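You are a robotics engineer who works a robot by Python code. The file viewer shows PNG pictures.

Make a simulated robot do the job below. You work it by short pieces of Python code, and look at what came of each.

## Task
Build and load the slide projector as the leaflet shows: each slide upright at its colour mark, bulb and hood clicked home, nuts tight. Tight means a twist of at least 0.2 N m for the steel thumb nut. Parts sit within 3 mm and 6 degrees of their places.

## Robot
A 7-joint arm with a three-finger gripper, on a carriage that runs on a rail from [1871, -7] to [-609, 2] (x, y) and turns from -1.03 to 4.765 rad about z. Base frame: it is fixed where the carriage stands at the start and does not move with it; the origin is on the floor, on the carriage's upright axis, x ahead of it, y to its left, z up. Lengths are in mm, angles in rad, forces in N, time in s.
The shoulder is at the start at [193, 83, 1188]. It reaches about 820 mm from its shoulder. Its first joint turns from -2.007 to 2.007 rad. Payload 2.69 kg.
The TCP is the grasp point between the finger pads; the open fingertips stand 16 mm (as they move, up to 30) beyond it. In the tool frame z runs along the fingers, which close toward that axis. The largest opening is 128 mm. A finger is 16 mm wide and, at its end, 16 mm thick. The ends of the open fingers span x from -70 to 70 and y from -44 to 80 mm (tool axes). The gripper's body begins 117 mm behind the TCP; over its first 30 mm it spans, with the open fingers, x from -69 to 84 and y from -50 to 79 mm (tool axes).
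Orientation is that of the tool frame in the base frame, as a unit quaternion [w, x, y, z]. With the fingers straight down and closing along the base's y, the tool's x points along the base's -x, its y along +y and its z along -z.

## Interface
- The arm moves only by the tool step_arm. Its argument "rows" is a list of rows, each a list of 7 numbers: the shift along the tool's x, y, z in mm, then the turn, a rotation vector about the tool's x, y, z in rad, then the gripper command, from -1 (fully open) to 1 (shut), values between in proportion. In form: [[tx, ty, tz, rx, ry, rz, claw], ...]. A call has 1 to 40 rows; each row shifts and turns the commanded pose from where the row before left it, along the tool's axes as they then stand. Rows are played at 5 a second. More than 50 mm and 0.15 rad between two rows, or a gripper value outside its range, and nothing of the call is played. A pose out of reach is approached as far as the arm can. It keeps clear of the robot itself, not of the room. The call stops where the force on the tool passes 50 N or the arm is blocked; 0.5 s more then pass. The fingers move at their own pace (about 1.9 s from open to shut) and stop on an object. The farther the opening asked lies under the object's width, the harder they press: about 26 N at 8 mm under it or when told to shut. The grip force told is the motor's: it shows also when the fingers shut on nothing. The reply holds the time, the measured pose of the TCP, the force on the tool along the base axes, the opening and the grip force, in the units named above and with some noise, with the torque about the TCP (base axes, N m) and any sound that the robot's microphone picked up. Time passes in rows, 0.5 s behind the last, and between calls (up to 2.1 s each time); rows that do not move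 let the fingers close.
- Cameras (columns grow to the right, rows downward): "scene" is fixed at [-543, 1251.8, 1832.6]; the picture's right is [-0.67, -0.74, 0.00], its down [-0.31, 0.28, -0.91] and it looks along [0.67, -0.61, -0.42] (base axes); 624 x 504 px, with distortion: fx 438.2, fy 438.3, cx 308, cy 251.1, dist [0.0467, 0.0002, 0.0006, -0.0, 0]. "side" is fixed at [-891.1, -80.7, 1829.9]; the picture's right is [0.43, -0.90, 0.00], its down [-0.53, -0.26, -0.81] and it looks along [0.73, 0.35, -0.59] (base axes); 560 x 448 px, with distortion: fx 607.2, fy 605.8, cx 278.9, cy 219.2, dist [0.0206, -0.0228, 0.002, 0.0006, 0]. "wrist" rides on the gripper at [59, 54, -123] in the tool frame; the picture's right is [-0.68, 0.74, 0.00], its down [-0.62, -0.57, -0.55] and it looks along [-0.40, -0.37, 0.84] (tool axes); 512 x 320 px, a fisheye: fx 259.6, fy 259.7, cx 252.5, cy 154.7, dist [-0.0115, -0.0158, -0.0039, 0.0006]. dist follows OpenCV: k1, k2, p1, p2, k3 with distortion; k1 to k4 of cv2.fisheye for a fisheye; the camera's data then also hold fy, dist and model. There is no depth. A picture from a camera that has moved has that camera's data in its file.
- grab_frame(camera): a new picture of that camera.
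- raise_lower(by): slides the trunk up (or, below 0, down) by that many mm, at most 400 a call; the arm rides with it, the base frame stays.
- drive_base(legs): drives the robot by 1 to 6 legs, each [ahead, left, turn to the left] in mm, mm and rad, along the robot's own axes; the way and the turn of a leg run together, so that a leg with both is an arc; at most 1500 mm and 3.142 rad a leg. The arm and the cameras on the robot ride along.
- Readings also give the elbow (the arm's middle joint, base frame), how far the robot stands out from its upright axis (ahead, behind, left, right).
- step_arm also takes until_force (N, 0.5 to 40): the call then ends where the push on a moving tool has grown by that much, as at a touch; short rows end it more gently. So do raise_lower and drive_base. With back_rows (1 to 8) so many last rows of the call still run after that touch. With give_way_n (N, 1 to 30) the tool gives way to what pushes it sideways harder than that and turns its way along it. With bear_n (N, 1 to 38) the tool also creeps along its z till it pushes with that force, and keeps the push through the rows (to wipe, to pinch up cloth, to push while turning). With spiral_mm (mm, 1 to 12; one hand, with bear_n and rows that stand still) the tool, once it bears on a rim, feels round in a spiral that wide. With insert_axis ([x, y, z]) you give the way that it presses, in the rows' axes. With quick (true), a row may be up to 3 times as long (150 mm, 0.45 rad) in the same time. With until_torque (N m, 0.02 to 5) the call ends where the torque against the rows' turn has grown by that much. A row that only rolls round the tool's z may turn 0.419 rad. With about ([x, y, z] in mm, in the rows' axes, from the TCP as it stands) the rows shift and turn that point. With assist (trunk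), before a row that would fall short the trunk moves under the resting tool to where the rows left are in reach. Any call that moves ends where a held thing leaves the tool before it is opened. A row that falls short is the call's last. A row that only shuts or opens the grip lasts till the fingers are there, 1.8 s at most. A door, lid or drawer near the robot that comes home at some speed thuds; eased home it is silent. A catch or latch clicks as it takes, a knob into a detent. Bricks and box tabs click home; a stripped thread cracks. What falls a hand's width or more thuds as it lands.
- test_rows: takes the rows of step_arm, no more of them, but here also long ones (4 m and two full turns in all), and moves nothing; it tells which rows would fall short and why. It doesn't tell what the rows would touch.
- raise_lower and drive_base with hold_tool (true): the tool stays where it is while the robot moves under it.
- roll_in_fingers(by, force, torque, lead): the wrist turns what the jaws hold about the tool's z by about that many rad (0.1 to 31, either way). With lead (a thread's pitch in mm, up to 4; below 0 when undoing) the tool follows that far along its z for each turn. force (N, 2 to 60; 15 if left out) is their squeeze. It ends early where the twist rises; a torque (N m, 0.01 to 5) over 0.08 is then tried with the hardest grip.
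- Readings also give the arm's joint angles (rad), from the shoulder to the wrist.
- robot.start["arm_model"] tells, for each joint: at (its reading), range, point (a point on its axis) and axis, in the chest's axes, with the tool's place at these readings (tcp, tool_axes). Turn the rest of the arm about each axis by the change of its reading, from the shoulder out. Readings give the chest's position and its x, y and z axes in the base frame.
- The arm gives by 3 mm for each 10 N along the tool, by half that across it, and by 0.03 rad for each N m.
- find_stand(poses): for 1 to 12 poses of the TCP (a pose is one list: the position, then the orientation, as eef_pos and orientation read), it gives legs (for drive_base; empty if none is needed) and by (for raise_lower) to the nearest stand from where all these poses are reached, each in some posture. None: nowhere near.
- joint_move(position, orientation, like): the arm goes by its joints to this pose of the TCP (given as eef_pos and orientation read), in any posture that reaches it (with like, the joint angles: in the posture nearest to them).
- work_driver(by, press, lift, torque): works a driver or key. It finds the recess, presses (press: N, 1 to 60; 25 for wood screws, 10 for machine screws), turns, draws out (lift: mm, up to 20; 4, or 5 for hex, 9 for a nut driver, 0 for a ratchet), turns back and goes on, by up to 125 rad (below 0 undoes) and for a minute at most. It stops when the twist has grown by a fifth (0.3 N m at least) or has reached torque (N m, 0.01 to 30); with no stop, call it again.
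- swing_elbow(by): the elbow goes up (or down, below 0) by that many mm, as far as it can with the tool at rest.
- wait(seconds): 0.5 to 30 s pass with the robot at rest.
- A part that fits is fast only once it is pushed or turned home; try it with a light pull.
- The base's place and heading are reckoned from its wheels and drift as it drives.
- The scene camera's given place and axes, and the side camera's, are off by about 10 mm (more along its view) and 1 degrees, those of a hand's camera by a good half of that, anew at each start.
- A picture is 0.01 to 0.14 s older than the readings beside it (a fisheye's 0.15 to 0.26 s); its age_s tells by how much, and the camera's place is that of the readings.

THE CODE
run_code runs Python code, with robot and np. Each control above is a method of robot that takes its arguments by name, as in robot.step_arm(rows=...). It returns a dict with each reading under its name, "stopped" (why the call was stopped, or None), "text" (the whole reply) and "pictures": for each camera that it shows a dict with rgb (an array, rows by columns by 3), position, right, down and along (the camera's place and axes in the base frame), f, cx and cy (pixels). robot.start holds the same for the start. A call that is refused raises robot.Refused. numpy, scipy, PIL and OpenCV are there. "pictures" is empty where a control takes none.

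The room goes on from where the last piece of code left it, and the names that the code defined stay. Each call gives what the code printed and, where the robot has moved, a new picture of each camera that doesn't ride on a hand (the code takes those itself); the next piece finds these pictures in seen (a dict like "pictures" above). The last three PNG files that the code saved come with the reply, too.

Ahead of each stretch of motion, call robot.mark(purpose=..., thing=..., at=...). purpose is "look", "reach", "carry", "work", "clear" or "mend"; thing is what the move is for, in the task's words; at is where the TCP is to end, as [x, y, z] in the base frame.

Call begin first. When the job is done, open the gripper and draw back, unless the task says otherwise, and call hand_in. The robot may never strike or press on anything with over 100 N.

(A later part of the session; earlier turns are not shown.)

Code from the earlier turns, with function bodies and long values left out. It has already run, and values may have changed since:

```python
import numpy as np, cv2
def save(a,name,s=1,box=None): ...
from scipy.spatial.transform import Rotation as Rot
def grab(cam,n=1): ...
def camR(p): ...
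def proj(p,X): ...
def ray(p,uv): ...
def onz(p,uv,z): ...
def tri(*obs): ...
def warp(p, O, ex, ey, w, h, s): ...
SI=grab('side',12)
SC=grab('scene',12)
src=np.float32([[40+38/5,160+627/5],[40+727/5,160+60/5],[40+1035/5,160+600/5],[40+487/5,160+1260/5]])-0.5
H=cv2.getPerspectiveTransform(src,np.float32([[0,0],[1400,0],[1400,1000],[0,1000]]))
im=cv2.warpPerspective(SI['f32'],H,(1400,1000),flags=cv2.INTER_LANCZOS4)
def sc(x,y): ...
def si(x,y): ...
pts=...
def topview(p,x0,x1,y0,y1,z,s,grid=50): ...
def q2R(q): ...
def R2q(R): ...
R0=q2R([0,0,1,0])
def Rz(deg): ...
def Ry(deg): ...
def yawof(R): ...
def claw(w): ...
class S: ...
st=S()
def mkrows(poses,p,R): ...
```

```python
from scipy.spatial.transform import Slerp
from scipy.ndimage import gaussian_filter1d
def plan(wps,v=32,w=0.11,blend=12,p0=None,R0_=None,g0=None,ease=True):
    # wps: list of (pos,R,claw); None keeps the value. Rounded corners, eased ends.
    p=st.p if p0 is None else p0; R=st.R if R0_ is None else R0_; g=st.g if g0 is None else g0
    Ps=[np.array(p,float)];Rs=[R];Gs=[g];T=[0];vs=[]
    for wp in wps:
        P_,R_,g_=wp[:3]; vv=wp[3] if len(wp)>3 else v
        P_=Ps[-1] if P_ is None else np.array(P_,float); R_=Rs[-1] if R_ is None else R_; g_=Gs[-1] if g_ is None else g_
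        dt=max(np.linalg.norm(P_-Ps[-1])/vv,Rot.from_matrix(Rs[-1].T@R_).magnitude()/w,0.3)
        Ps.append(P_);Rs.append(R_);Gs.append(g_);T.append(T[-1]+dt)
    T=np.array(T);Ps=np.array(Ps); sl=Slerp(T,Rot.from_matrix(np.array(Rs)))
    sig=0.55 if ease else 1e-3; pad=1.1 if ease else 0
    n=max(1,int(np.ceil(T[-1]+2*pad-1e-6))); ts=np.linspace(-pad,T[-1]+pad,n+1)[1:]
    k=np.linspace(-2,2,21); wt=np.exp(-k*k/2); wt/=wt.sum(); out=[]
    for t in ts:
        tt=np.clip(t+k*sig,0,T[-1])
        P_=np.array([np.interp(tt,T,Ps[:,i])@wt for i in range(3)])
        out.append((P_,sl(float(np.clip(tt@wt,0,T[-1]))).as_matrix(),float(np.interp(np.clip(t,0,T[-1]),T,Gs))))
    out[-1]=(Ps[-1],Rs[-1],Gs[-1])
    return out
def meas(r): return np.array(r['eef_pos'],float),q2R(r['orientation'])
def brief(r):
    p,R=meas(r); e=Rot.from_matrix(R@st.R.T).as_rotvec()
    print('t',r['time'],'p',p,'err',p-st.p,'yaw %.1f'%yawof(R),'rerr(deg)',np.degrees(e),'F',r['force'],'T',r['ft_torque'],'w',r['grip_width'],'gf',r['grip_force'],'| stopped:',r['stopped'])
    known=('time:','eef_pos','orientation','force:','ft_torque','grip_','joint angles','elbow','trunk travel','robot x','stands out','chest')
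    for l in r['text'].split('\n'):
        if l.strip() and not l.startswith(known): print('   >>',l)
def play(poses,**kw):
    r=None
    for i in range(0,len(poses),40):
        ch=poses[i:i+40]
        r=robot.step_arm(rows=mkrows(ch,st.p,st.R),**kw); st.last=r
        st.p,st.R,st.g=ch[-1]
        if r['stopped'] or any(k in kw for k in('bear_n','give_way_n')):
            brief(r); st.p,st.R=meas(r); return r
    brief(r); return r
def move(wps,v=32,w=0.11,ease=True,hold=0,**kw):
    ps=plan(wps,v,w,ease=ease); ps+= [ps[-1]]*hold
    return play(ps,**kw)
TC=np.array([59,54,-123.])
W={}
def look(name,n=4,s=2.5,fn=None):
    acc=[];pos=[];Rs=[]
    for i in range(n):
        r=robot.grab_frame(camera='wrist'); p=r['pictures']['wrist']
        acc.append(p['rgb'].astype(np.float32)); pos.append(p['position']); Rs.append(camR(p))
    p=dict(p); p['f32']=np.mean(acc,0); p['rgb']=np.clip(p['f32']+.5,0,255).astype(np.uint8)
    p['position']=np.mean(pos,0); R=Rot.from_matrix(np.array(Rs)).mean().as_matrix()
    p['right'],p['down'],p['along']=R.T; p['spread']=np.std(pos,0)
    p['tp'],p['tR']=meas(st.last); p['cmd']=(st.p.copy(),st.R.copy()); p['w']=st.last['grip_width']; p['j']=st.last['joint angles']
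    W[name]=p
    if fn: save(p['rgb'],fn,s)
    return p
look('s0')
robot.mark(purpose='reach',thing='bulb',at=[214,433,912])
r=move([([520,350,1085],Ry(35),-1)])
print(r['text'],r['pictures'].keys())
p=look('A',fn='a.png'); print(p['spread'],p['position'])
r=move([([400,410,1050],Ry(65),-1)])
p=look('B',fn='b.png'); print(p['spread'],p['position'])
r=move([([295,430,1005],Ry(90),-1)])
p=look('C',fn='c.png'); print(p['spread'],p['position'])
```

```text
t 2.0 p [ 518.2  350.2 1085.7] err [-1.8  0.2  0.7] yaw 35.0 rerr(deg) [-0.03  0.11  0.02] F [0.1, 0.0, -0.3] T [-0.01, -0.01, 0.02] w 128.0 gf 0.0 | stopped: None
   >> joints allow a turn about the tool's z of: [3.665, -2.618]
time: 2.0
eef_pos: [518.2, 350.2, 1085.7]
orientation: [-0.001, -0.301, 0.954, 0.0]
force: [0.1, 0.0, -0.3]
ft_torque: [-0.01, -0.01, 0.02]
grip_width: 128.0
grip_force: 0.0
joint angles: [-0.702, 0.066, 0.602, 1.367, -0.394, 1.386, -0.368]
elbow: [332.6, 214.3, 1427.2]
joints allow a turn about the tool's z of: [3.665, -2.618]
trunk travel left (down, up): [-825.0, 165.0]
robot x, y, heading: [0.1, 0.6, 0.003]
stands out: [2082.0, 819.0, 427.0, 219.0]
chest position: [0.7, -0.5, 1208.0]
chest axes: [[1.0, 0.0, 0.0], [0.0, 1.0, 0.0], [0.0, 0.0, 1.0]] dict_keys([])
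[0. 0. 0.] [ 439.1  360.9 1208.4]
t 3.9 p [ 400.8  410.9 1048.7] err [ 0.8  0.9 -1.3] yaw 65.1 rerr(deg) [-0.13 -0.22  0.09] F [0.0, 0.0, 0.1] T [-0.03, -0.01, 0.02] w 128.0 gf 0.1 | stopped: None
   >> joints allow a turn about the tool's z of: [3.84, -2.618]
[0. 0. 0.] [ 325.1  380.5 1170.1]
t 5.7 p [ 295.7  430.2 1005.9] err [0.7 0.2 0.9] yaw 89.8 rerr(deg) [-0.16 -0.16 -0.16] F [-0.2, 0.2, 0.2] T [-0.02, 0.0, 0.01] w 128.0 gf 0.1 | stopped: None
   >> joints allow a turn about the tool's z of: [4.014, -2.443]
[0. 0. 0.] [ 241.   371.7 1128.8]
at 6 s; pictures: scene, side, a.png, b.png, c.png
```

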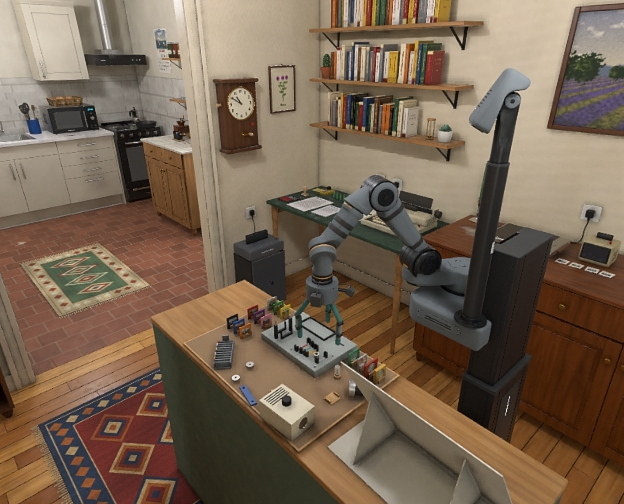

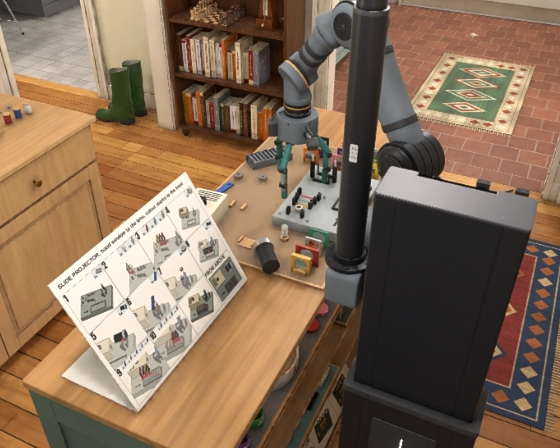

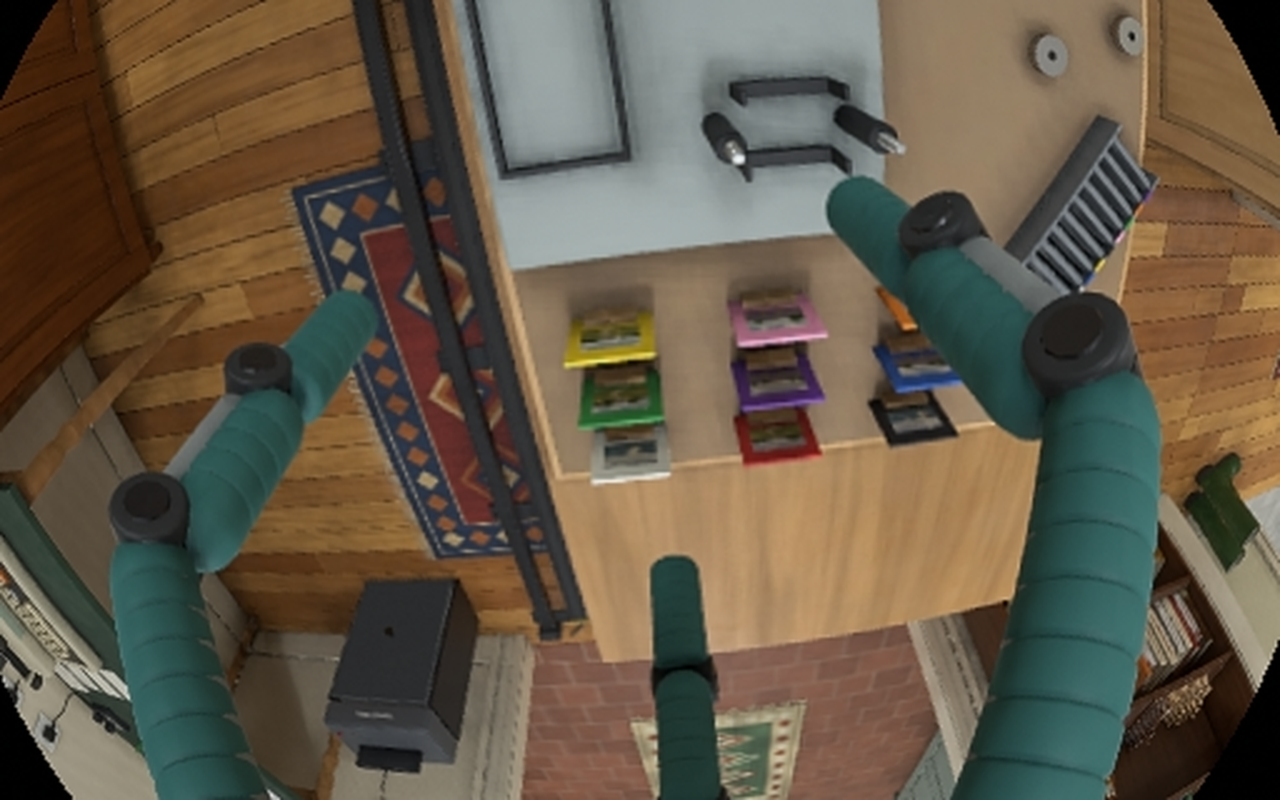

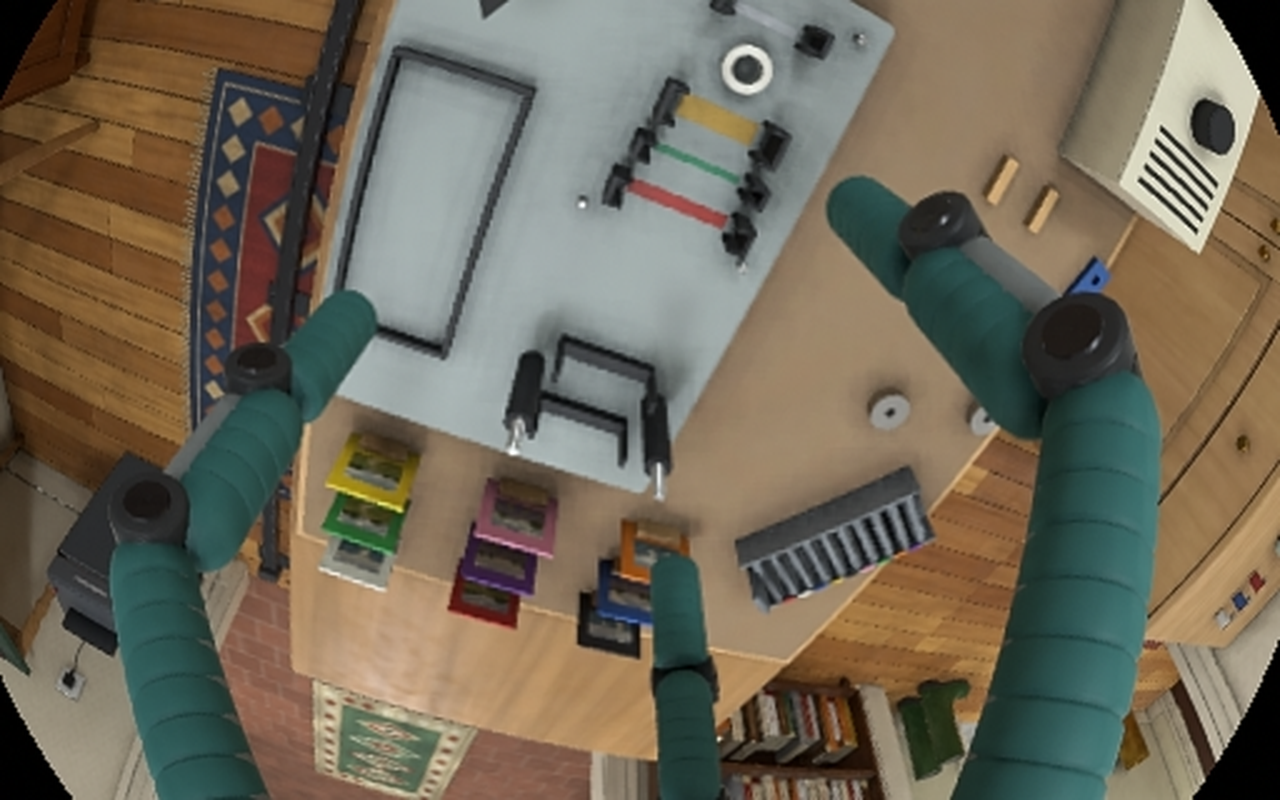

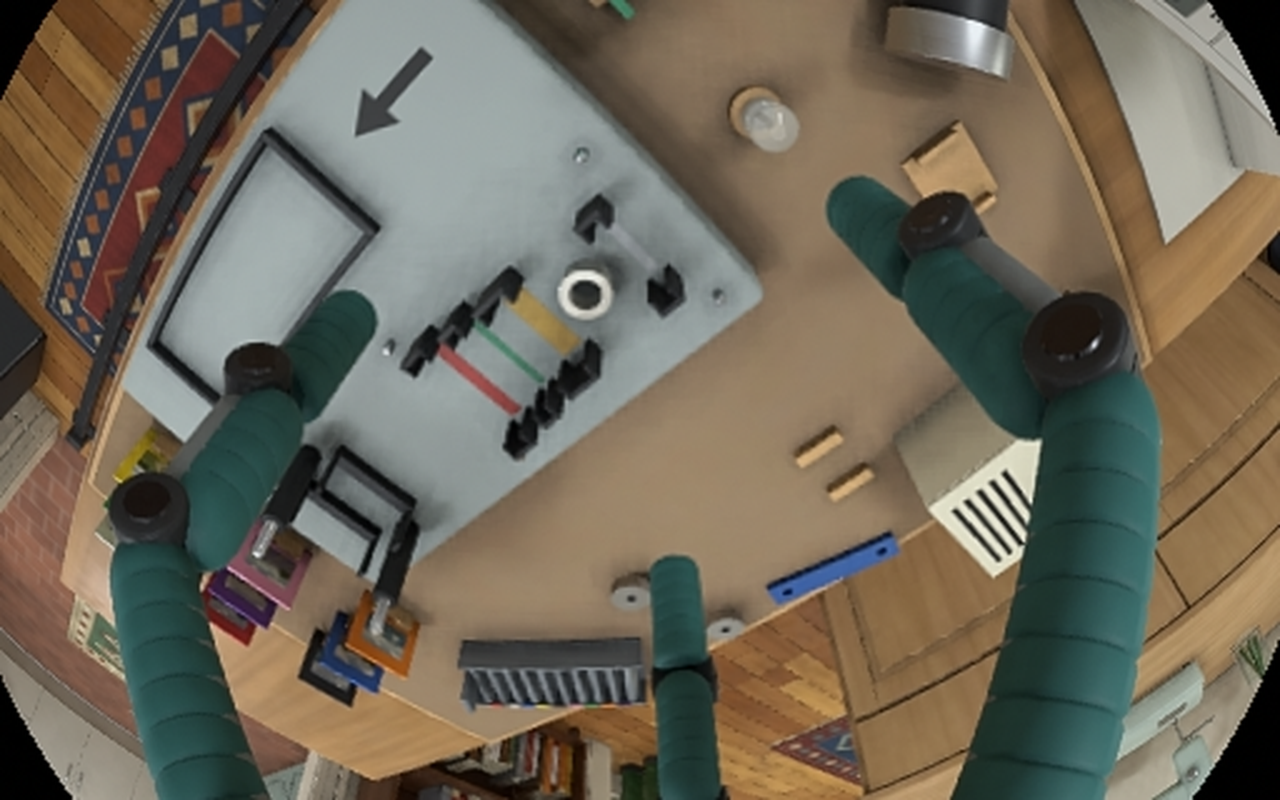

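```python
def u25(x,y): return ((x+.5)/2.5-.5,(y+.5)/2.5-.5)
A,B,C=W['A'],W['B'],W['C']
print('socket',tri((B,u25(747,69)),(C,u25(585,293))))
print('pin1',tri((B,u25(858,40)),(C,u25(717,296))))
print('pin2',tri((B,u25(582,203)),(C,u25(388,349))))
print('nut2',tri((A,u25(1052,55)),(B,u25(889,412)),(C,u25(631,599))))
print('frame',tri((B,u25(535,90)),(C,u25(381,229))))
print('stud',tri((A,u25(738,158)),(B,u25(513,450)),(C,u25(258,553))))
for z in (872,880,915,925): print(z,onz(C,u25(773,126),z),onz(C,u25(755,112),z))
def crop(p,u,v,w,h,s,grid=10):
    # enlarged cut with pixel ticks (source pixel centres)
    u0=int(u-w/2);v0=int(v-h/2)
    M=np.float32([[s,0,-u0*s],[0,s,-v0*s]])
    im=np.clip(cv2.warpAffine(p['f32'],M,(w*s,h*s),flags=cv2.INTER_LANCZOS4),0,255).astype(np.uint8)
    if grid:
        for x in range((u0//grid+1)*grid,u0+w,grid): cv2.line(im,((x-u0)*s,0),((x-u0)*s,6),(255,255,0),1); cv2.putText(im,str(x),((x-u0)*s-10,18),0,.35,(255,255,0),1)
        for y in range((v0//grid+1)*grid,v0+h,grid): cv2.line(im,(0,(y-v0)*s),(6,(y-v0)*s),(255,255,0),1); cv2.putText(im,str(y),(8,(y-v0)*s+4),0,.35,(255,255,0),1)
    return im
save(crop(C,240,110,200,160,7),'a.png'); save(crop(B,290,60,150,120,9),'b.png')
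for k in 'ABC':
    p=W[k]; print(k,p['tR'].T@(p['position']-p['tp']), p['cmd'][1].T@(p['position']-p['cmd'][0]), Rot.from_matrix(p['tR'].T@camR(p)).as_rotvec(degrees=True),Rot.from_matrix(p['cmd'][1].T@camR(p)).as_rotvec(degrees=True))
```

```text
socket (array([327.31, 433.97, 900.37]), [array([2.9, 0.6]), array([-2.6, -1.7])])
pin1 (array([292.28, 473.55, 890.82]), [array([2.6, 0.5]), array([-2.4, -1.6])])
pin2 (array([409.82, 394.19, 896.8 ]), [array([2.9, 0.6]), array([-2.5, -1.5])])
nut2 (array([462.67, 605.32, 872.15]), [array([ 1.5, -0.2]), array([1.9, 0.5]), array([-2.7, -2.2])])
frame (array([370.53, 357.74, 892.09]), [array([3.4, 0.6]), array([-2.9, -1.8])])
stud (array([500.33, 399.09, 960.77]), [array([ 4.6, -0.7]), array([0.9, 0.6]), array([-3.8, -3.3])])
872 [[230.2  441.16 872.  ]] [[232.21 432.06 872.  ]]
880 [[230.54 439.   880.  ]] [[232.49 430.18 880.  ]]
915 [[232.01 429.53 915.  ]] [[233.68 421.96 915.  ]]
925 [[232.43 426.83 925.  ]] [[234.03 419.6  925.  ]]
A [  58.87   54.23 -122.56] [  60.02   55.33 -123.4 ] [-17.03 -38.39 128.04] [-16.93 -38.29 128.03]
B [  59.51   55.31 -121.62] [  58.39   55.42 -120.1 ] [-16.64 -38.02 128.16] [-16.5  -38.26 127.97]
C [  59.     54.19 -122.89] [  58.3   54.  -123.8] [-16.84 -38.16 127.71] [-16.53 -38.3  127.81]
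at 6 s; pictures: a.png, b.png
```

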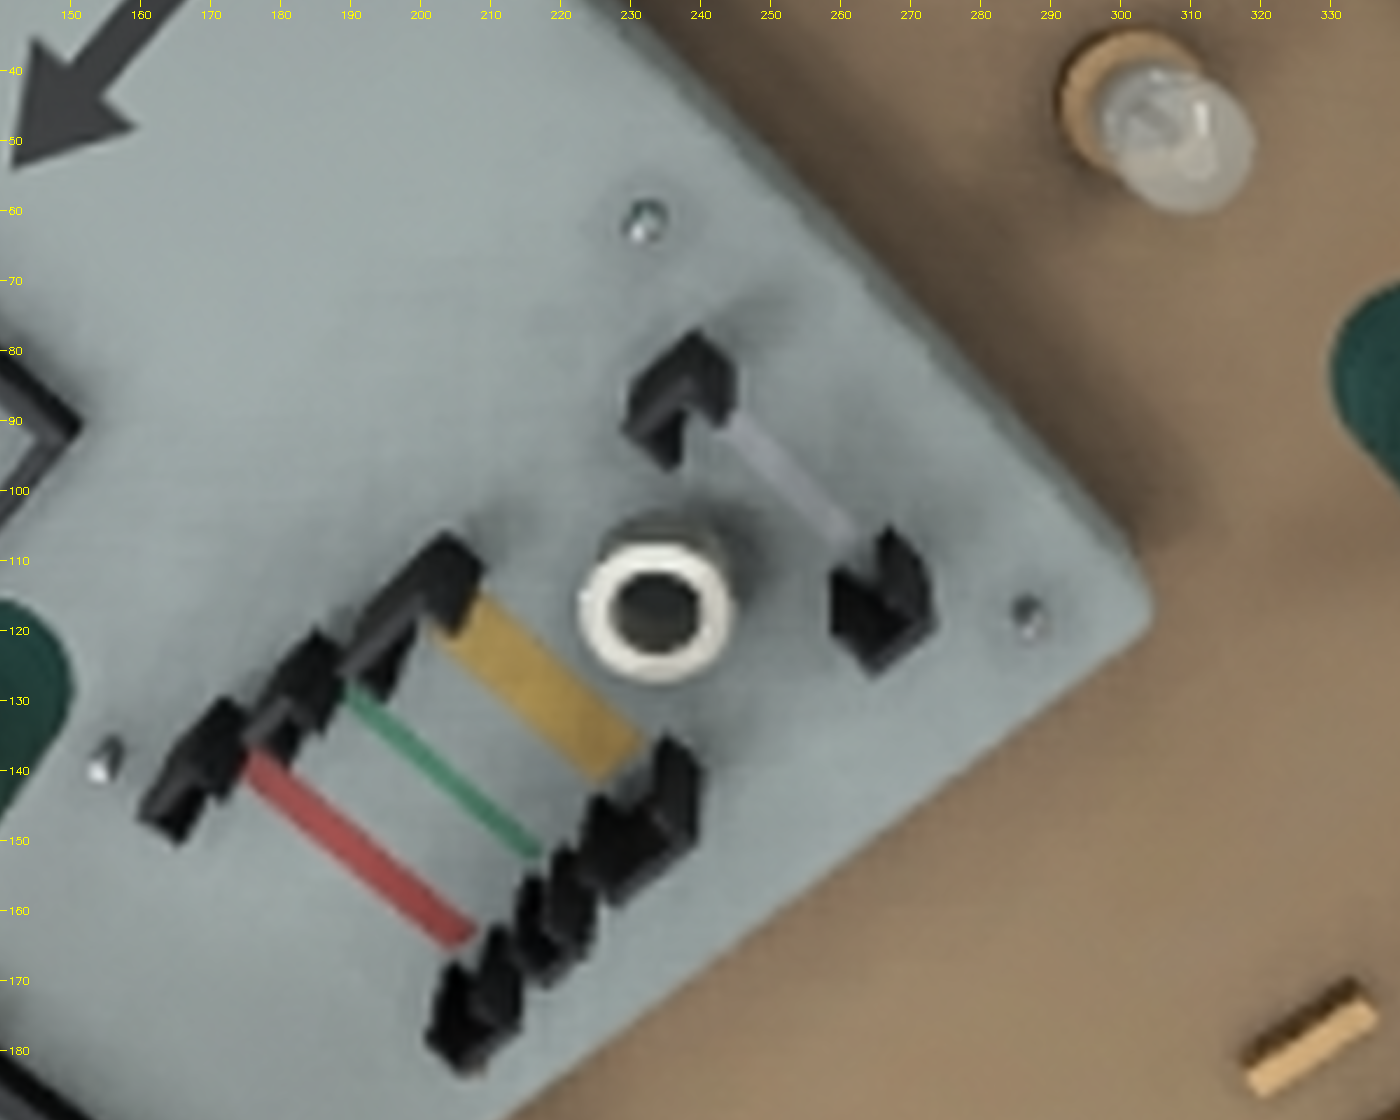

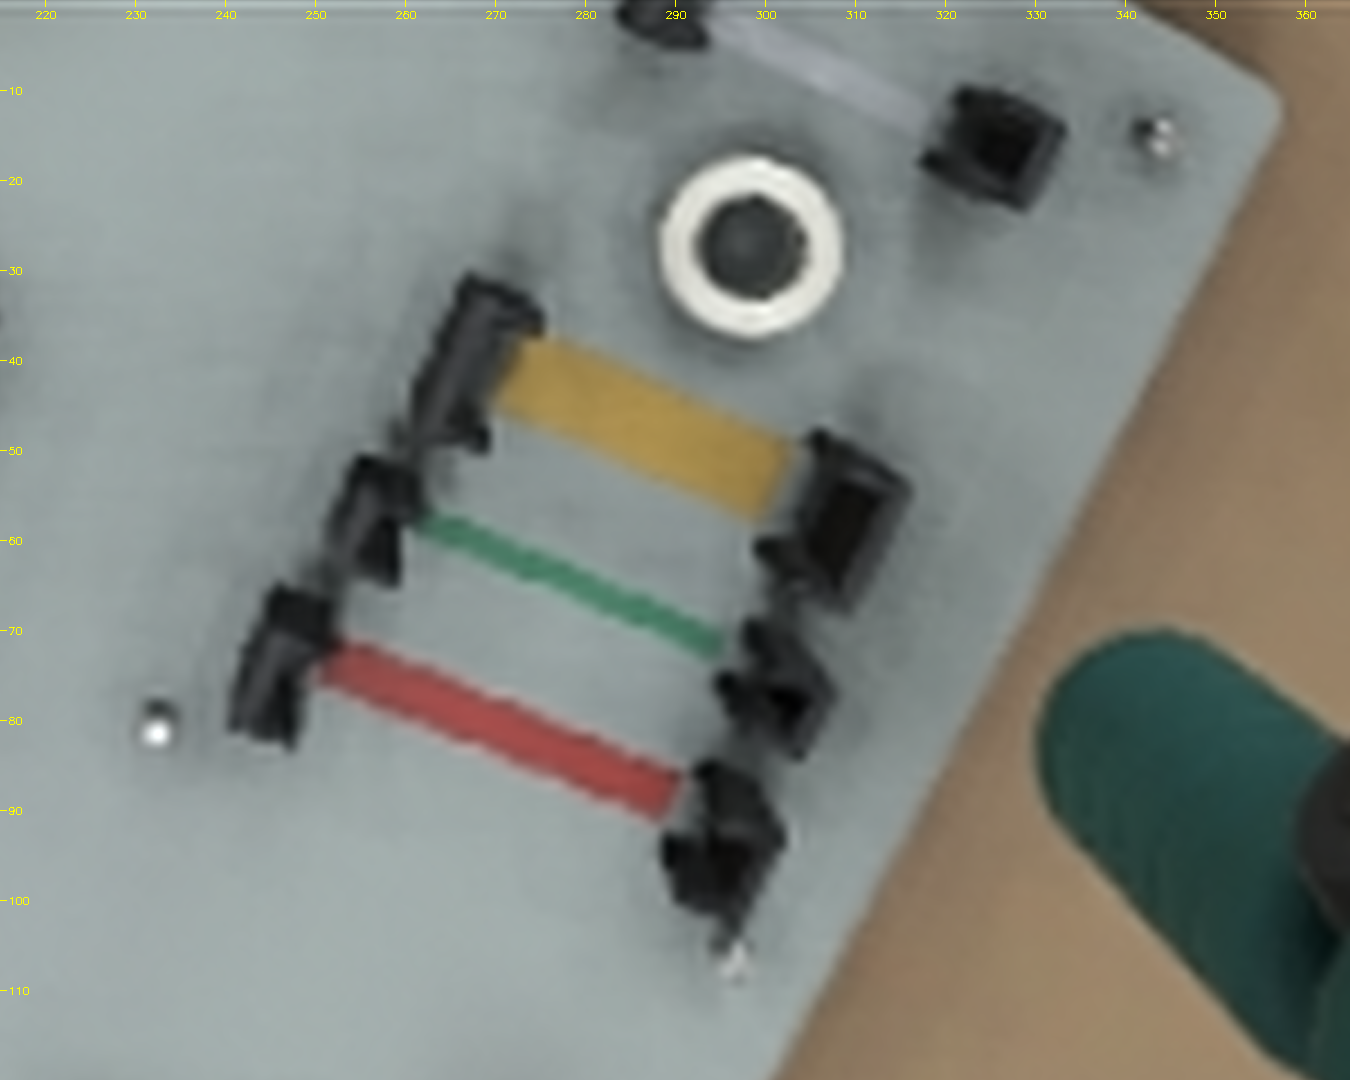

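```python
from scipy.sparse import lil_matrix
# nominal mount of the wrist camera in the tool frame
MR=Rot.from_rotvec([-16.7,-38.25,127.9],degrees=True).as_matrix()
_m=np.array([[-0.6759,0.737,0],[-0.6162,-0.5657,-0.5479],[-0.4043,-0.3699,0.8365]]).T; u,s_,vt=np.linalg.svd(_m); MR=u@vt
print(Rot.from_matrix(MR).as_rotvec(degrees=True))
for k,p in W.items():
    p.setdefault('pos0',p['position'].copy()); p.setdefault('R0',camR(p))
for p in (SC,SI): p.setdefault('pos0',p['position'].copy()); p.setdefault('R0',camR(p))
def setpose(p,pos,R):
    p['position']=np.array(pos); p['right'],p['down'],p['along']=R.T
def ortho(p,x0,x1,y0,y1,z,s):
    jj,ii=np.mgrid[0:int((y1-y0)*s),0:int((x1-x0)*s)]
    X=np.stack([x0+ii.ravel()/s,y1-jj.ravel()/s,np.full(ii.size,z)],1)
    uv=proj(p,X).astype(np.float32).reshape(jj.shape+(2,))
    h,w=p['f32'].shape[:2]
    im=cv2.remap(p['f32'],uv[...,0],uv[...,1],cv2.INTER_CUBIC)
    ok=(uv[...,0]>2)&(uv[...,0]<w-3)&(uv[...,1]>2)&(uv[...,1]<h-3)
    if p['model']=='fisheye':
        ok&=np.hypot(uv[...,0]-p['cx'],uv[...,1]-p['cy'])<250
        f=p['f32']; fm=((f[...,1]>f[...,0]*1.35+3)&(f[...,2]>f[...,0]*1.25)&(f[...,1]>f[...,2]*0.93)&(f[...,2]>f[...,1]*0.78)).astype(np.uint8)
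        fm=cv2.dilate(cv2.morphologyEx(fm,cv2.MORPH_OPEN,np.ones((5,5))),np.ones((7,7)))
        ok&=cv2.remap(fm,uv[...,0],uv[...,1],cv2.INTER_NEAREST)==0
    return im,ok
def match(names,box,z,s,half=12,srch=22,thr=0.9,nmax=150):
    x0,x1,y0,y1=box; O={k:ortho(W[k],x0,x1,y0,y1,z,s) for k in names}; tracks=[]
    G={k:cv2.GaussianBlur(O[k][0],(0,0),0.9) for k in names}
    OK={k:cv2.erode(O[k][1].astype(np.uint8),np.ones((2*half+3,2*half+3)),borderValue=0) for k in names}
    used=[]
    for a in names:
        g=G[a].mean(2); cs=cv2.goodFeaturesToTrack(g,nmax,0.002,half,mask=OK[a],blockSize=9)
        if cs is None: continue
        for c in cs[:,0].astype(int):
            if any(np.hypot(*(c-q))<half for q in used): continue
            T=G[a][c[1]-half:c[1]+half+1,c[0]-half:c[0]+half+1]
            if T.shape[:2]!=(2*half+1,)*2: continue
            tr={a:proj(W[a],[x0+c[0]/s,y1-c[1]/s,z])[0]}
            for b in names:
                if b==a: continue
                ya,xa=max(0,c[1]-half-srch),max(0,c[0]-half-srch)
                I=G[b][ya:c[1]+half+srch+1,xa:c[0]+half+srch+1]
                if min(I.shape[:2])<2*half+4: continue
                m=cv2.matchTemplate(I,T,cv2.TM_CCOEFF_NORMED); j,i=np.unravel_index(m.argmax(),m.shape)
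                if m[j,i]<thr or j in(0,m.shape[0]-1) or i in (0,m.shape[1]-1) or not OK[b][ya+j+half,xa+i+half]: continue
                Hs=np.array([[m[j,i+1]-2*m[j,i]+m[j,i-1],(m[j+1,i+1]+m[j-1,i-1]-m[j+1,i-1]-m[j-1,i+1])/4],[0,m[j+1,i]-2*m[j,i]+m[j-1,i]]]);Hs[1,0]=Hs[0,1]
                ev=np.linalg.eigvalsh(-Hs)
                if ev[0]<0.004: continue
                d=-np.linalg.solve(Hs,[(m[j,i+1]-m[j,i-1])/2,(m[j+1,i]-m[j-1,i])/2])
                if abs(d).max()>1: continue
                tr[b]=proj(W[b],[x0+(xa+i+half+d[0])/s,y1-(ya+j+half+d[1])/s,z])[0]
            if len(tr)>1: tracks.append(tr); used.append(c)
    return tracks
names=['s0','A','B','C']
T1=match(names,(100,900,230,750),885,1.0,half=9,srch=18,thr=.88)
T2=match(names,(-300,2000,-700,1800),0,0.17,half=9,srch=10,thr=.85)
print(len(T1),len(T2))
ims=[]
for k in names:
    im=cv2.resize(W[k]['rgb'],None,fx=1.5,fy=1.5)
    for col,T in(((255,0,0),T1),((0,255,255),T2)):
        for t in T:
            if k in t: cv2.circle(im,tuple(int(v) for v in (t[k]+.5)*1.5),3,col,1)
    ims.append(im)
save(np.vstack([np.hstack(ims[:2]),np.hstack(ims[2:])]),'a.png')
```

```text
[-16.82 -38.18 128.  ]
167 84
at 6 s; pictures: a.png
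```

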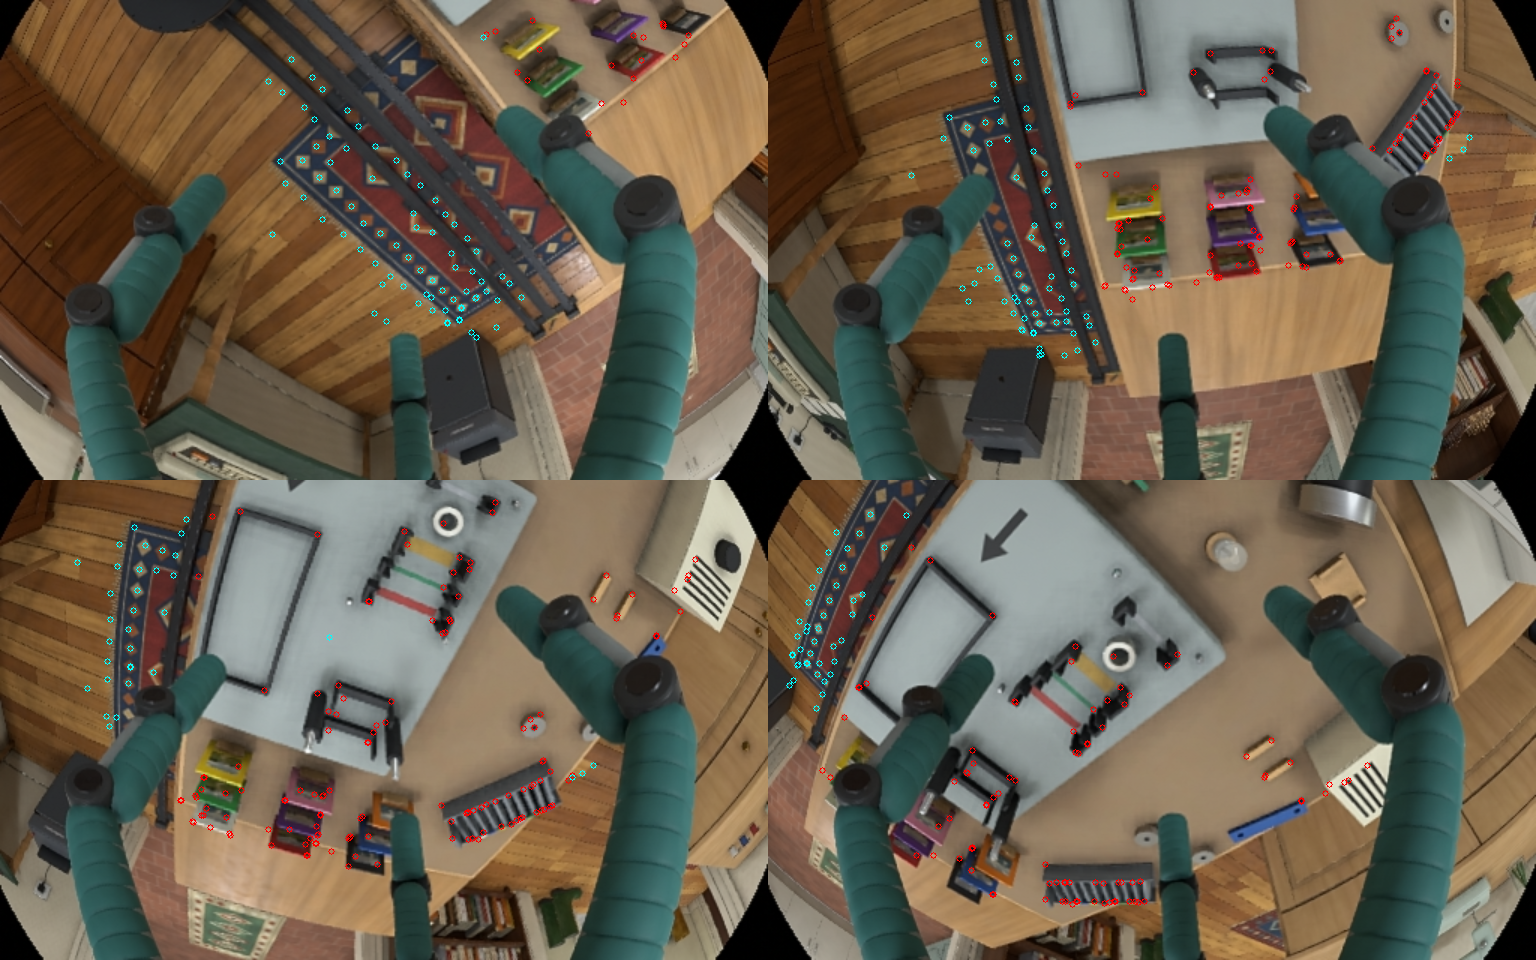

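```python
MOUNT=np.zeros(6)   # shift (tool axes, mm), turn (tool axes, deg)
def toolof(p):
    Rt=p['R0']@MR.T; return p['pos0']-Rt@TC,Rt
def campose(p,m,d):
    t,Rt=toolof(p); Rt=Rot.from_rotvec(d[3:],degrees=True).as_matrix()@Rt; t=t+d[:3]
    return t+Rt@(TC+m[:3]),Rt@Rot.from_rotvec(m[3:],degrees=True).as_matrix()@MR
def applycal(names=None):
    for k in (names or W):
        p=W[k]; p.setdefault('pos0',p['position'].copy()); p.setdefault('R0',camR(p))
        setpose(p,*campose(p,MOUNT,p.get('d',np.zeros(6))))
def BA(tracks,names,sp=0.6,sr=0.12,spx=0.35,extra=None,nex=0,ex0=None,zp=None,verbose=True,fixmount=False,nfev=60):
    tracks=[{k:v for k,v in t.items() if k in names or k in('z','s')} for t in tracks]
    tracks=[t for t in tracks if sum(k in names for k in t)>1]
    X0=np.array([tri(*[(W[k],t[k]) for k in t if k in names])[0] for t in tracks])
    for i,t in enumerate(tracks):
        if 'z' in t: k=[k for k in t if k in names][0]; X0[i]=onz(W[k],t[k],t['z'][0])[0]
    nv=len(names); n0=6+6*nv+nex
    obs={k:(np.array([i for i,t in enumerate(tracks) if k in t],int),np.array([t[k] for t in tracks if k in t]).reshape(-1,2),np.array([t.get('s',1) for t in tracks if k in t])) for k in names}
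    zi=np.array([i for i,t in enumerate(tracks) if 'z' in t],int); zz=np.array([tracks[i]['z'] for i in zi]).reshape(-1,2)
    M0=MOUNT.copy()
    def f(x,raw=False):
        m=x[:6]; X=x[n0:].reshape(-1,3); out=[]; cams={}
        for j,k in enumerate(names):
            q={a:W[k][a] for a in('f','fy','cx','cy','dist','model')}; setpose(q,*campose(W[k],m,x[6+6*j:12+6*j])); cams[k]=q
            e=(proj(q,X[obs[k][0]])-obs[k][1]) if len(obs[k][0]) else np.zeros((0,2))
            if raw: out.append(e); continue
            e=e/spx/obs[k][2][:,None]; n2=(e**2).sum(1,keepdims=True)+1e-12
            out.append((e*np.sqrt(np.log1p(n2/2)*2/n2)).ravel())
        if raw: return out
        out.append((X[zi,2]-zz[:,0])/zz[:,1])
        out.append((m-M0)/.001 if fixmount else m/np.array([5,5,5,.7,.7,.7]))
        out.append((x[6:6+6*nv].reshape(-1,6)/np.array([sp]*3+[sr]*3)).ravel())
        if extra: out.append(extra(m,x[6+6*nv:n0],cams))
        return np.concatenate(out)
    x0=np.concatenate([MOUNT]+[W[k].get('d',np.zeros(6)) for k in names]+[np.array(ex0 if nex else [],float),X0.ravel()])
    nr=len(f(x0)); Sp=lil_matrix((nr,len(x0)),dtype=int); r0=0
    for j,k in enumerate(names):
        for i in obs[k][0]:
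            Sp[r0:r0+2,:6]=1; Sp[r0:r0+2,6+6*j:12+6*j]=1; Sp[r0:r0+2,n0+3*i:n0+3*i+3]=1; r0+=2
    for i in zi: Sp[r0,n0+3*i+2]=1; r0+=1
    Sp[r0:,:n0]=1
    from scipy.optimize._numdiff import approx_derivative,group_columns
    import scipy.sparse as sps, scipy.sparse.linalg as spl
    Sp=Sp.tocsr(); gr=group_columns(Sp); x=x0; lam=1e-3; r=f(x); c=r@r
    for it in range(nfev):
        J=approx_derivative(f,x,method='2-point',abs_step=1e-4,sparsity=(Sp,gr),f0=r); Hh=(J.T@J).tocsc(); g=J.T@r
        for tr_ in range(8):
            dx=-spl.spsolve(Hh+sps.diags(lam*Hh.diagonal()+1e-9).tocsc(),g); r2=f(x+dx); c2=r2@r2
            if c2<c: break
            lam*=6
        if c2>=c: break
        x=x+dx; done=c-c2<1e-3; r,c=r2,c2; lam=max(lam/8,1e-9)
        if done: break
    lu=spl.splu((Hh+sps.identity(len(x))*1e-9).tocsc()); E=np.zeros((len(x),n0)); E[:n0]=np.eye(n0); sd=np.sqrt(np.diag(lu.solve(E)[:n0]))
    MOUNT[:]=x[:6]
    for j,k in enumerate(names): W[k]['d']=x[6+6*j:12+6*j].copy()
    applycal()
    if verbose:
        print('it',it,'mount',MOUNT,'sd',sd[:6])
        for k,e in zip(names,f(x,True)): print('  ',k,W[k]['d'],len(e),'median px %.2f'%(np.median(np.linalg.norm(e,axis=1)) if len(e) else 0))
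    return x[n0:].reshape(-1,3),x[6+6*nv:n0]
for t in T2: t['z']=(3,12)
MAN=[{'B':u25(747,69),'C':u25(585,293)},{'A':u25(738,158),'B':u25(513,450),'C':u25(258,553),'s':2}]
MAN[0]={'B':(298.4,27.3),'C':(233.7,117.3)}
X,_=BA(T1+T2+MAN,names,spx=1.5); X,_=BA(T1+T2+MAN,names)
print(X[-2:])
```

```text
it 18 mount [ 2.3   7.19 -0.13 -0.35 -0.44  0.43] sd [2.68 2.63 4.97 0.13 0.15 0.61]
   s0 [ 0.07  0.08  0.02  0.08 -0.01  0.06] 98 median px 0.19
   A [-0.13 -0.4  -0.14 -0.2   0.02 -0.07] 184 median px 0.20
   B [-0.02  0.8   0.29  0.19 -0.08  0.12] 179 median px 0.23
   C [ 0.08 -0.48 -0.18 -0.07  0.06 -0.12] 140 median px 0.21
it 10 mount [ 3.72  6.04  1.03 -0.37 -0.48  0.56] sd [1.71 2.27 4.82 0.1  0.12 0.59]
   s0 [0.17 0.04 0.44 0.09 0.04 0.12] 98 median px 0.12
   A [-0.3  -0.36 -0.41 -0.21  0.02 -0.09] 184 median px 0.12
   B [-0.07  0.73  0.37  0.25 -0.12  0.09] 179 median px 0.12
   C [ 0.2  -0.4  -0.4  -0.08  0.07 -0.13] 140 median px 0.11
[[321.25 434.87 896.22]
 [495.62 399.06 956.85]]
at 6 s; pictures: none, as the robot has not moved
```

```python
def toolcam(m=None):
    m=MOUNT if m is None else m
    q={a:W['A'][a] for a in('f','fy','cx','cy','dist','model')}
    setpose(q,TC+m[:3],Rot.from_rotvec(m[3:],degrees=True).as_matrix()@MR); return q
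def sphere_outline(q,c,r,n=60):
    v=np.array(c,float)-q['position']; D=np.linalg.norm(v); v/=D
    a=np.cross(v,[0,0,1.]); a/=np.linalg.norm(a); b=np.cross(v,a); t=np.linspace(0,2*np.pi,n)
    al=np.arcsin(r/D); return proj(q,q['position']+100*(v*np.cos(al)+np.sin(al)*(np.outer(np.cos(t),a)+np.outer(np.sin(t),b))))
def ov(p,u,v,w,h,s,curves=(),pts=(),grid=10,col=(255,0,255)):
    im=crop(p,u,v,w,h,s,grid); u0=int(u-w/2);v0=int(v-h/2)
    for c in curves:
        cv2.polylines(im,[np.round((np.asarray(c)-[u0,v0])*s*16).astype(np.int32)],False,col,1,cv2.LINE_AA,4)
    for c in pts: cv2.drawMarker(im,tuple(int(round(t)) for t in (np.asarray(c)-[u0,v0])*s),(255,0,0),cv2.MARKER_CROSS,9,1)
    return im
q=toolcam(); rows_=[]
for k in ('s0','A','C'):
    ims=[]
    for az in (90,-30,210):
        c=[72*np.cos(np.radians(az)),72*np.sin(np.radians(az)),8]; uv=proj(q,c)[0]
        ims.append(ov(W[k],uv[0],uv[1],50,50,9,[sphere_outline(q,c,8)]))
    rows_.append(np.hstack(ims))
save(np.vstack(rows_),'a.png')
```

```text
at 6 s; pictures: a.png
```

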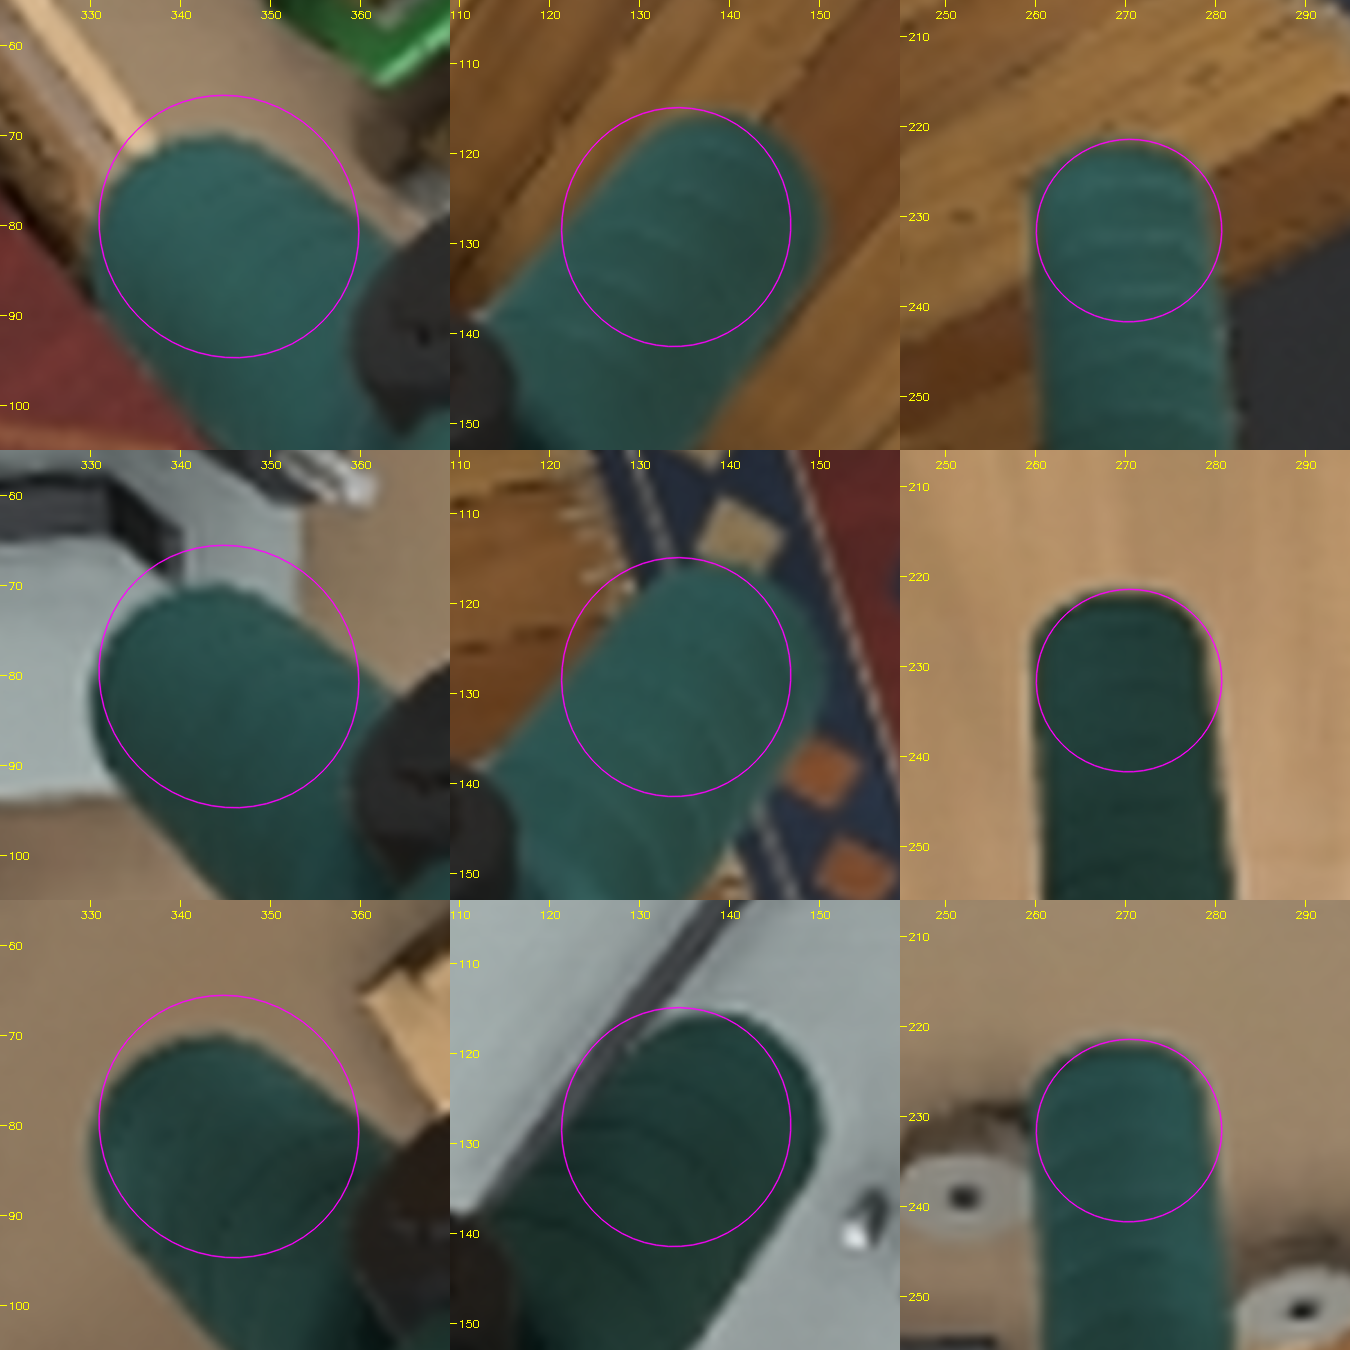

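```python
TIPS=np.array([(343.3,83),(138.3,128.3),(269.5,231)])
def ex_tips(m,e,cams):
    q=toolcam(m); az=np.radians([90,-30,210])
    c=np.stack([e[0]*np.cos(az),e[0]*np.sin(az),np.full(3,e[1])],1)
    return np.concatenate([((proj(q,c)-TIPS)/0.7).ravel(),[(e[0]-72)/1.0,(e[1]-9)/2]])
X,e=BA(T1+T2+MAN,names,extra=ex_tips,nex=2,ex0=[72,9]); print(e,X[-2:],ex_tips(MOUNT,e,None))
for z in (862,870,905,915): print(z,onz(C,(309.5,50.8),z),onz(C,(302,45),z))
_look0=look
def look(name,n=4,s=2.5,fn=None):
    p=_look0(name,n,s,fn); applycal([name]); return p
r=move([([226,430,968],Ry(90),claw(50))],hold=3)
p=look('D',fn='a.png')
```

```text
it 26 mount [ 5.52  6.62  0.32 -0.36 -0.5   0.23] sd [0.82 0.59 2.07 0.1  0.11 0.17]
   s0 [ 0.35 -0.04  0.38  0.08  0.    0.12] 98 median px 0.13
   A [-0.3  -0.42 -0.59 -0.2   0.   -0.09] 184 median px 0.12
   B [-0.06  0.79  0.37  0.25 -0.11  0.08] 179 median px 0.10
   C [ 0.02 -0.33 -0.21 -0.08  0.08 -0.14] 140 median px 0.11
[71.18  9.49] [[319.71 433.34 898.31]
 [493.43 398.67 958.62]] [ 0.25  0.27 -1.03  0.41  0.42 -1.19 -0.82  0.24]
862 [[221.62 441.42 862.  ]] [[223.77 431.54 862.  ]]
870 [[222.01 439.16 870.  ]] [[224.09 429.57 870.  ]]
905 [[223.69 429.27 905.  ]] [[225.49 420.99 905.  ]]
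915 [[224.17 426.45 915.  ]] [[225.89 418.53 915.  ]]
t 7.3 p [223.7 430.9 968.1] err [-2.3  0.9  0.1] yaw 90.2 rerr(deg) [0.16 0.16 0.16] F [0.4, -1.0, -0.3] T [-0.03, 0.0, 0.0] w 49.5 gf 0.1 | stopped: None
   >> mean force: [0.27, 0.11, 0.26]
   >> joints allow a turn about the tool's z of: [3.665, -2.618]
at 7 s; pictures: scene, side, a.png
```

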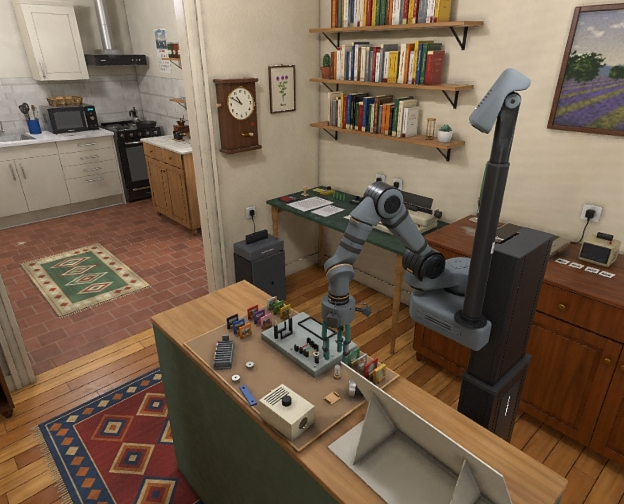

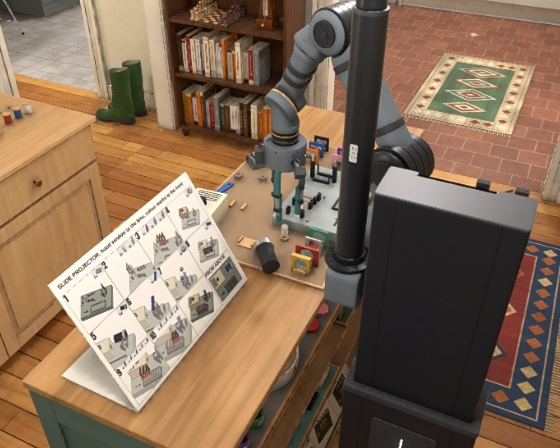

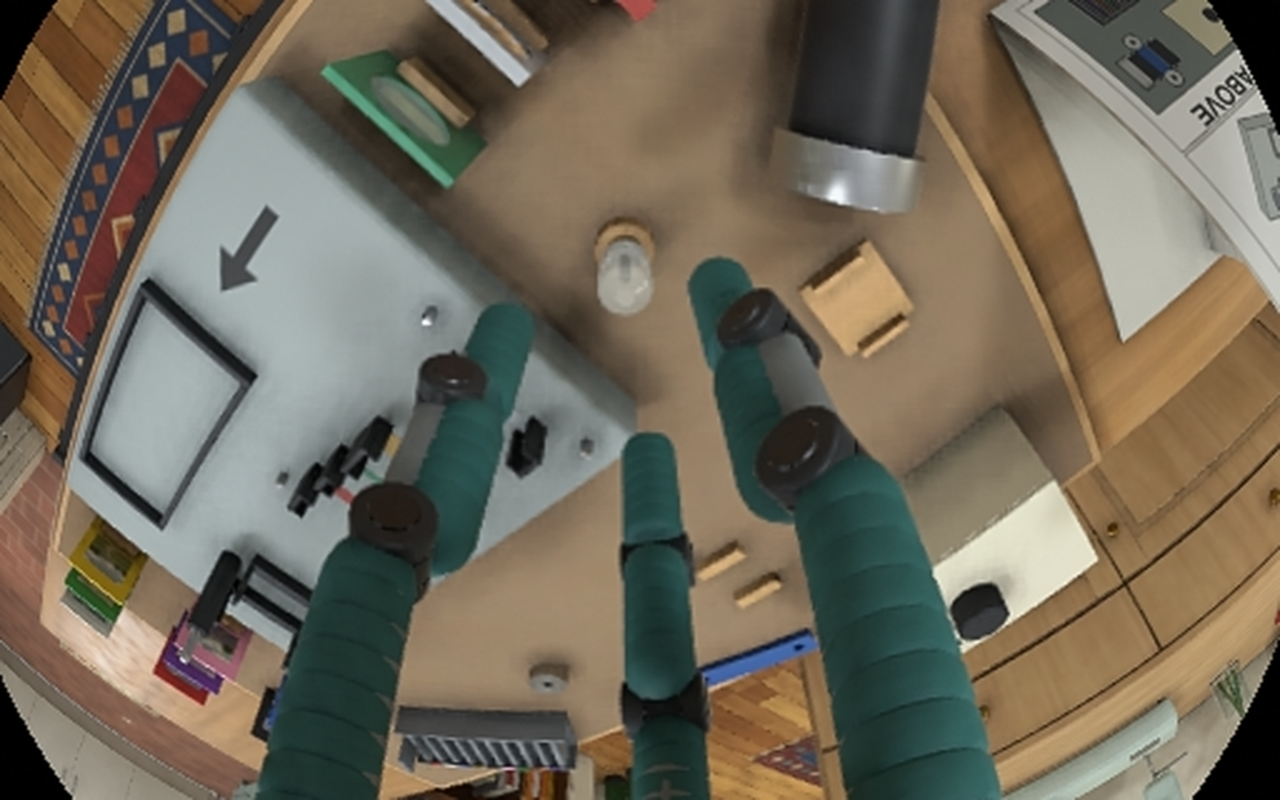

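```python
D=W['D']; print(toolof(D)[0],D['tp'],D['cmd'][0])
for k in W: print(k,toolof(W[k])[0]-W[k]['cmd'][0],W[k]['tp']-W[k]['cmd'][0],Rot.from_matrix(toolof(W[k])[1]@W[k]['cmd'][1].T).as_rotvec(degrees=True),Rot.from_matrix(W[k]['tR']@W[k]['cmd'][1].T).as_rotvec(degrees=True))
names=['s0','A','B','C','D']
T1=match(names,(100,900,230,750),880,1.2,half=9,srch=14,thr=.9)
T2=match(names,(-300,2000,-700,1800),0,0.17,half=9,srch=6,thr=.85)
for t in T2: t['z']=(3,12)
X,e=BA(T1+T2+MAN,names,extra=ex_tips,nex=2,ex0=[72,9]); print(e,X[-2:])
q=toolcam(); ims=[]
for az in (90,-30,210):
    c=[32.7*np.cos(np.radians(az)),32.7*np.sin(np.radians(az)),22]; uv=proj(q,c)[0]
    ims.append(ov(D,uv[0],uv[1],50,50,9,[sphere_outline(q,c,7.3)]))
ims2=[crop(D,250,108,50,50,9),crop(C,305,48,50,50,9),crop(D,172,126,50,50,9)]
save(np.vstack([np.hstack(ims),np.hstack(ims2)]),'a.png')
for i in range(3):
    r=robot.grab_frame(camera='wrist'); print(r.keys(), r['pictures']['wrist']['position']); break
```

```text
[225.   431.33 967.66] [223.7 430.9 968.1] [226. 430. 968.]
s0 [-1.07  0.14 -0.2 ] [0. 0. 0.] [ 0.02 -0.02 -0.  ] [0. 0. 0.]
A [-1.36  0.54  0.55] [-1.8  0.2  0.7] [ 0.05 -0.11 -0.05] [-0.03  0.11  0.02]
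B [-0.87  0.57 -2.95] [ 0.8  0.9 -1.3] [-0.25 -0.06 -0.04] [-0.13 -0.22  0.09]
C [0.37 0.42 0.83] [0.7 0.2 0.9] [-0.18 -0.22  0.11] [-0.16 -0.16 -0.16]
D [-1.    1.33 -0.34] [-2.3  0.9  0.1] [ 0.13 -0.03 -0.04] [0.16 0.16 0.16]
it 8 mount [ 5.33  6.26  0.69 -0.4  -0.47  0.17] sd [0.78 0.56 2.02 0.09 0.1  0.16]
   s0 [ 0.47 -0.16  0.15  0.05  0.02  0.08] 100 median px 0.14
   A [-0.63 -0.37 -0.39 -0.21 -0.   -0.15] 147 median px 0.11
   B [-0.01  0.77  0.72  0.25 -0.1   0.05] 159 median px 0.11
   C [ 0.18 -0.35 -0.05 -0.04  0.08 -0.2 ] 160 median px 0.11
   D [-0.    0.11 -0.48 -0.02  0.03  0.21] 100 median px 0.10
[70.98  9.56] [[319.83 433.33 898.48]
 [493.26 398.7  958.68]]
dict_keys(['stopped', 'text', 'taken', 'pictures']) [ 170.9  372.1 1090.5]
at 7 s; pictures: a.png
```

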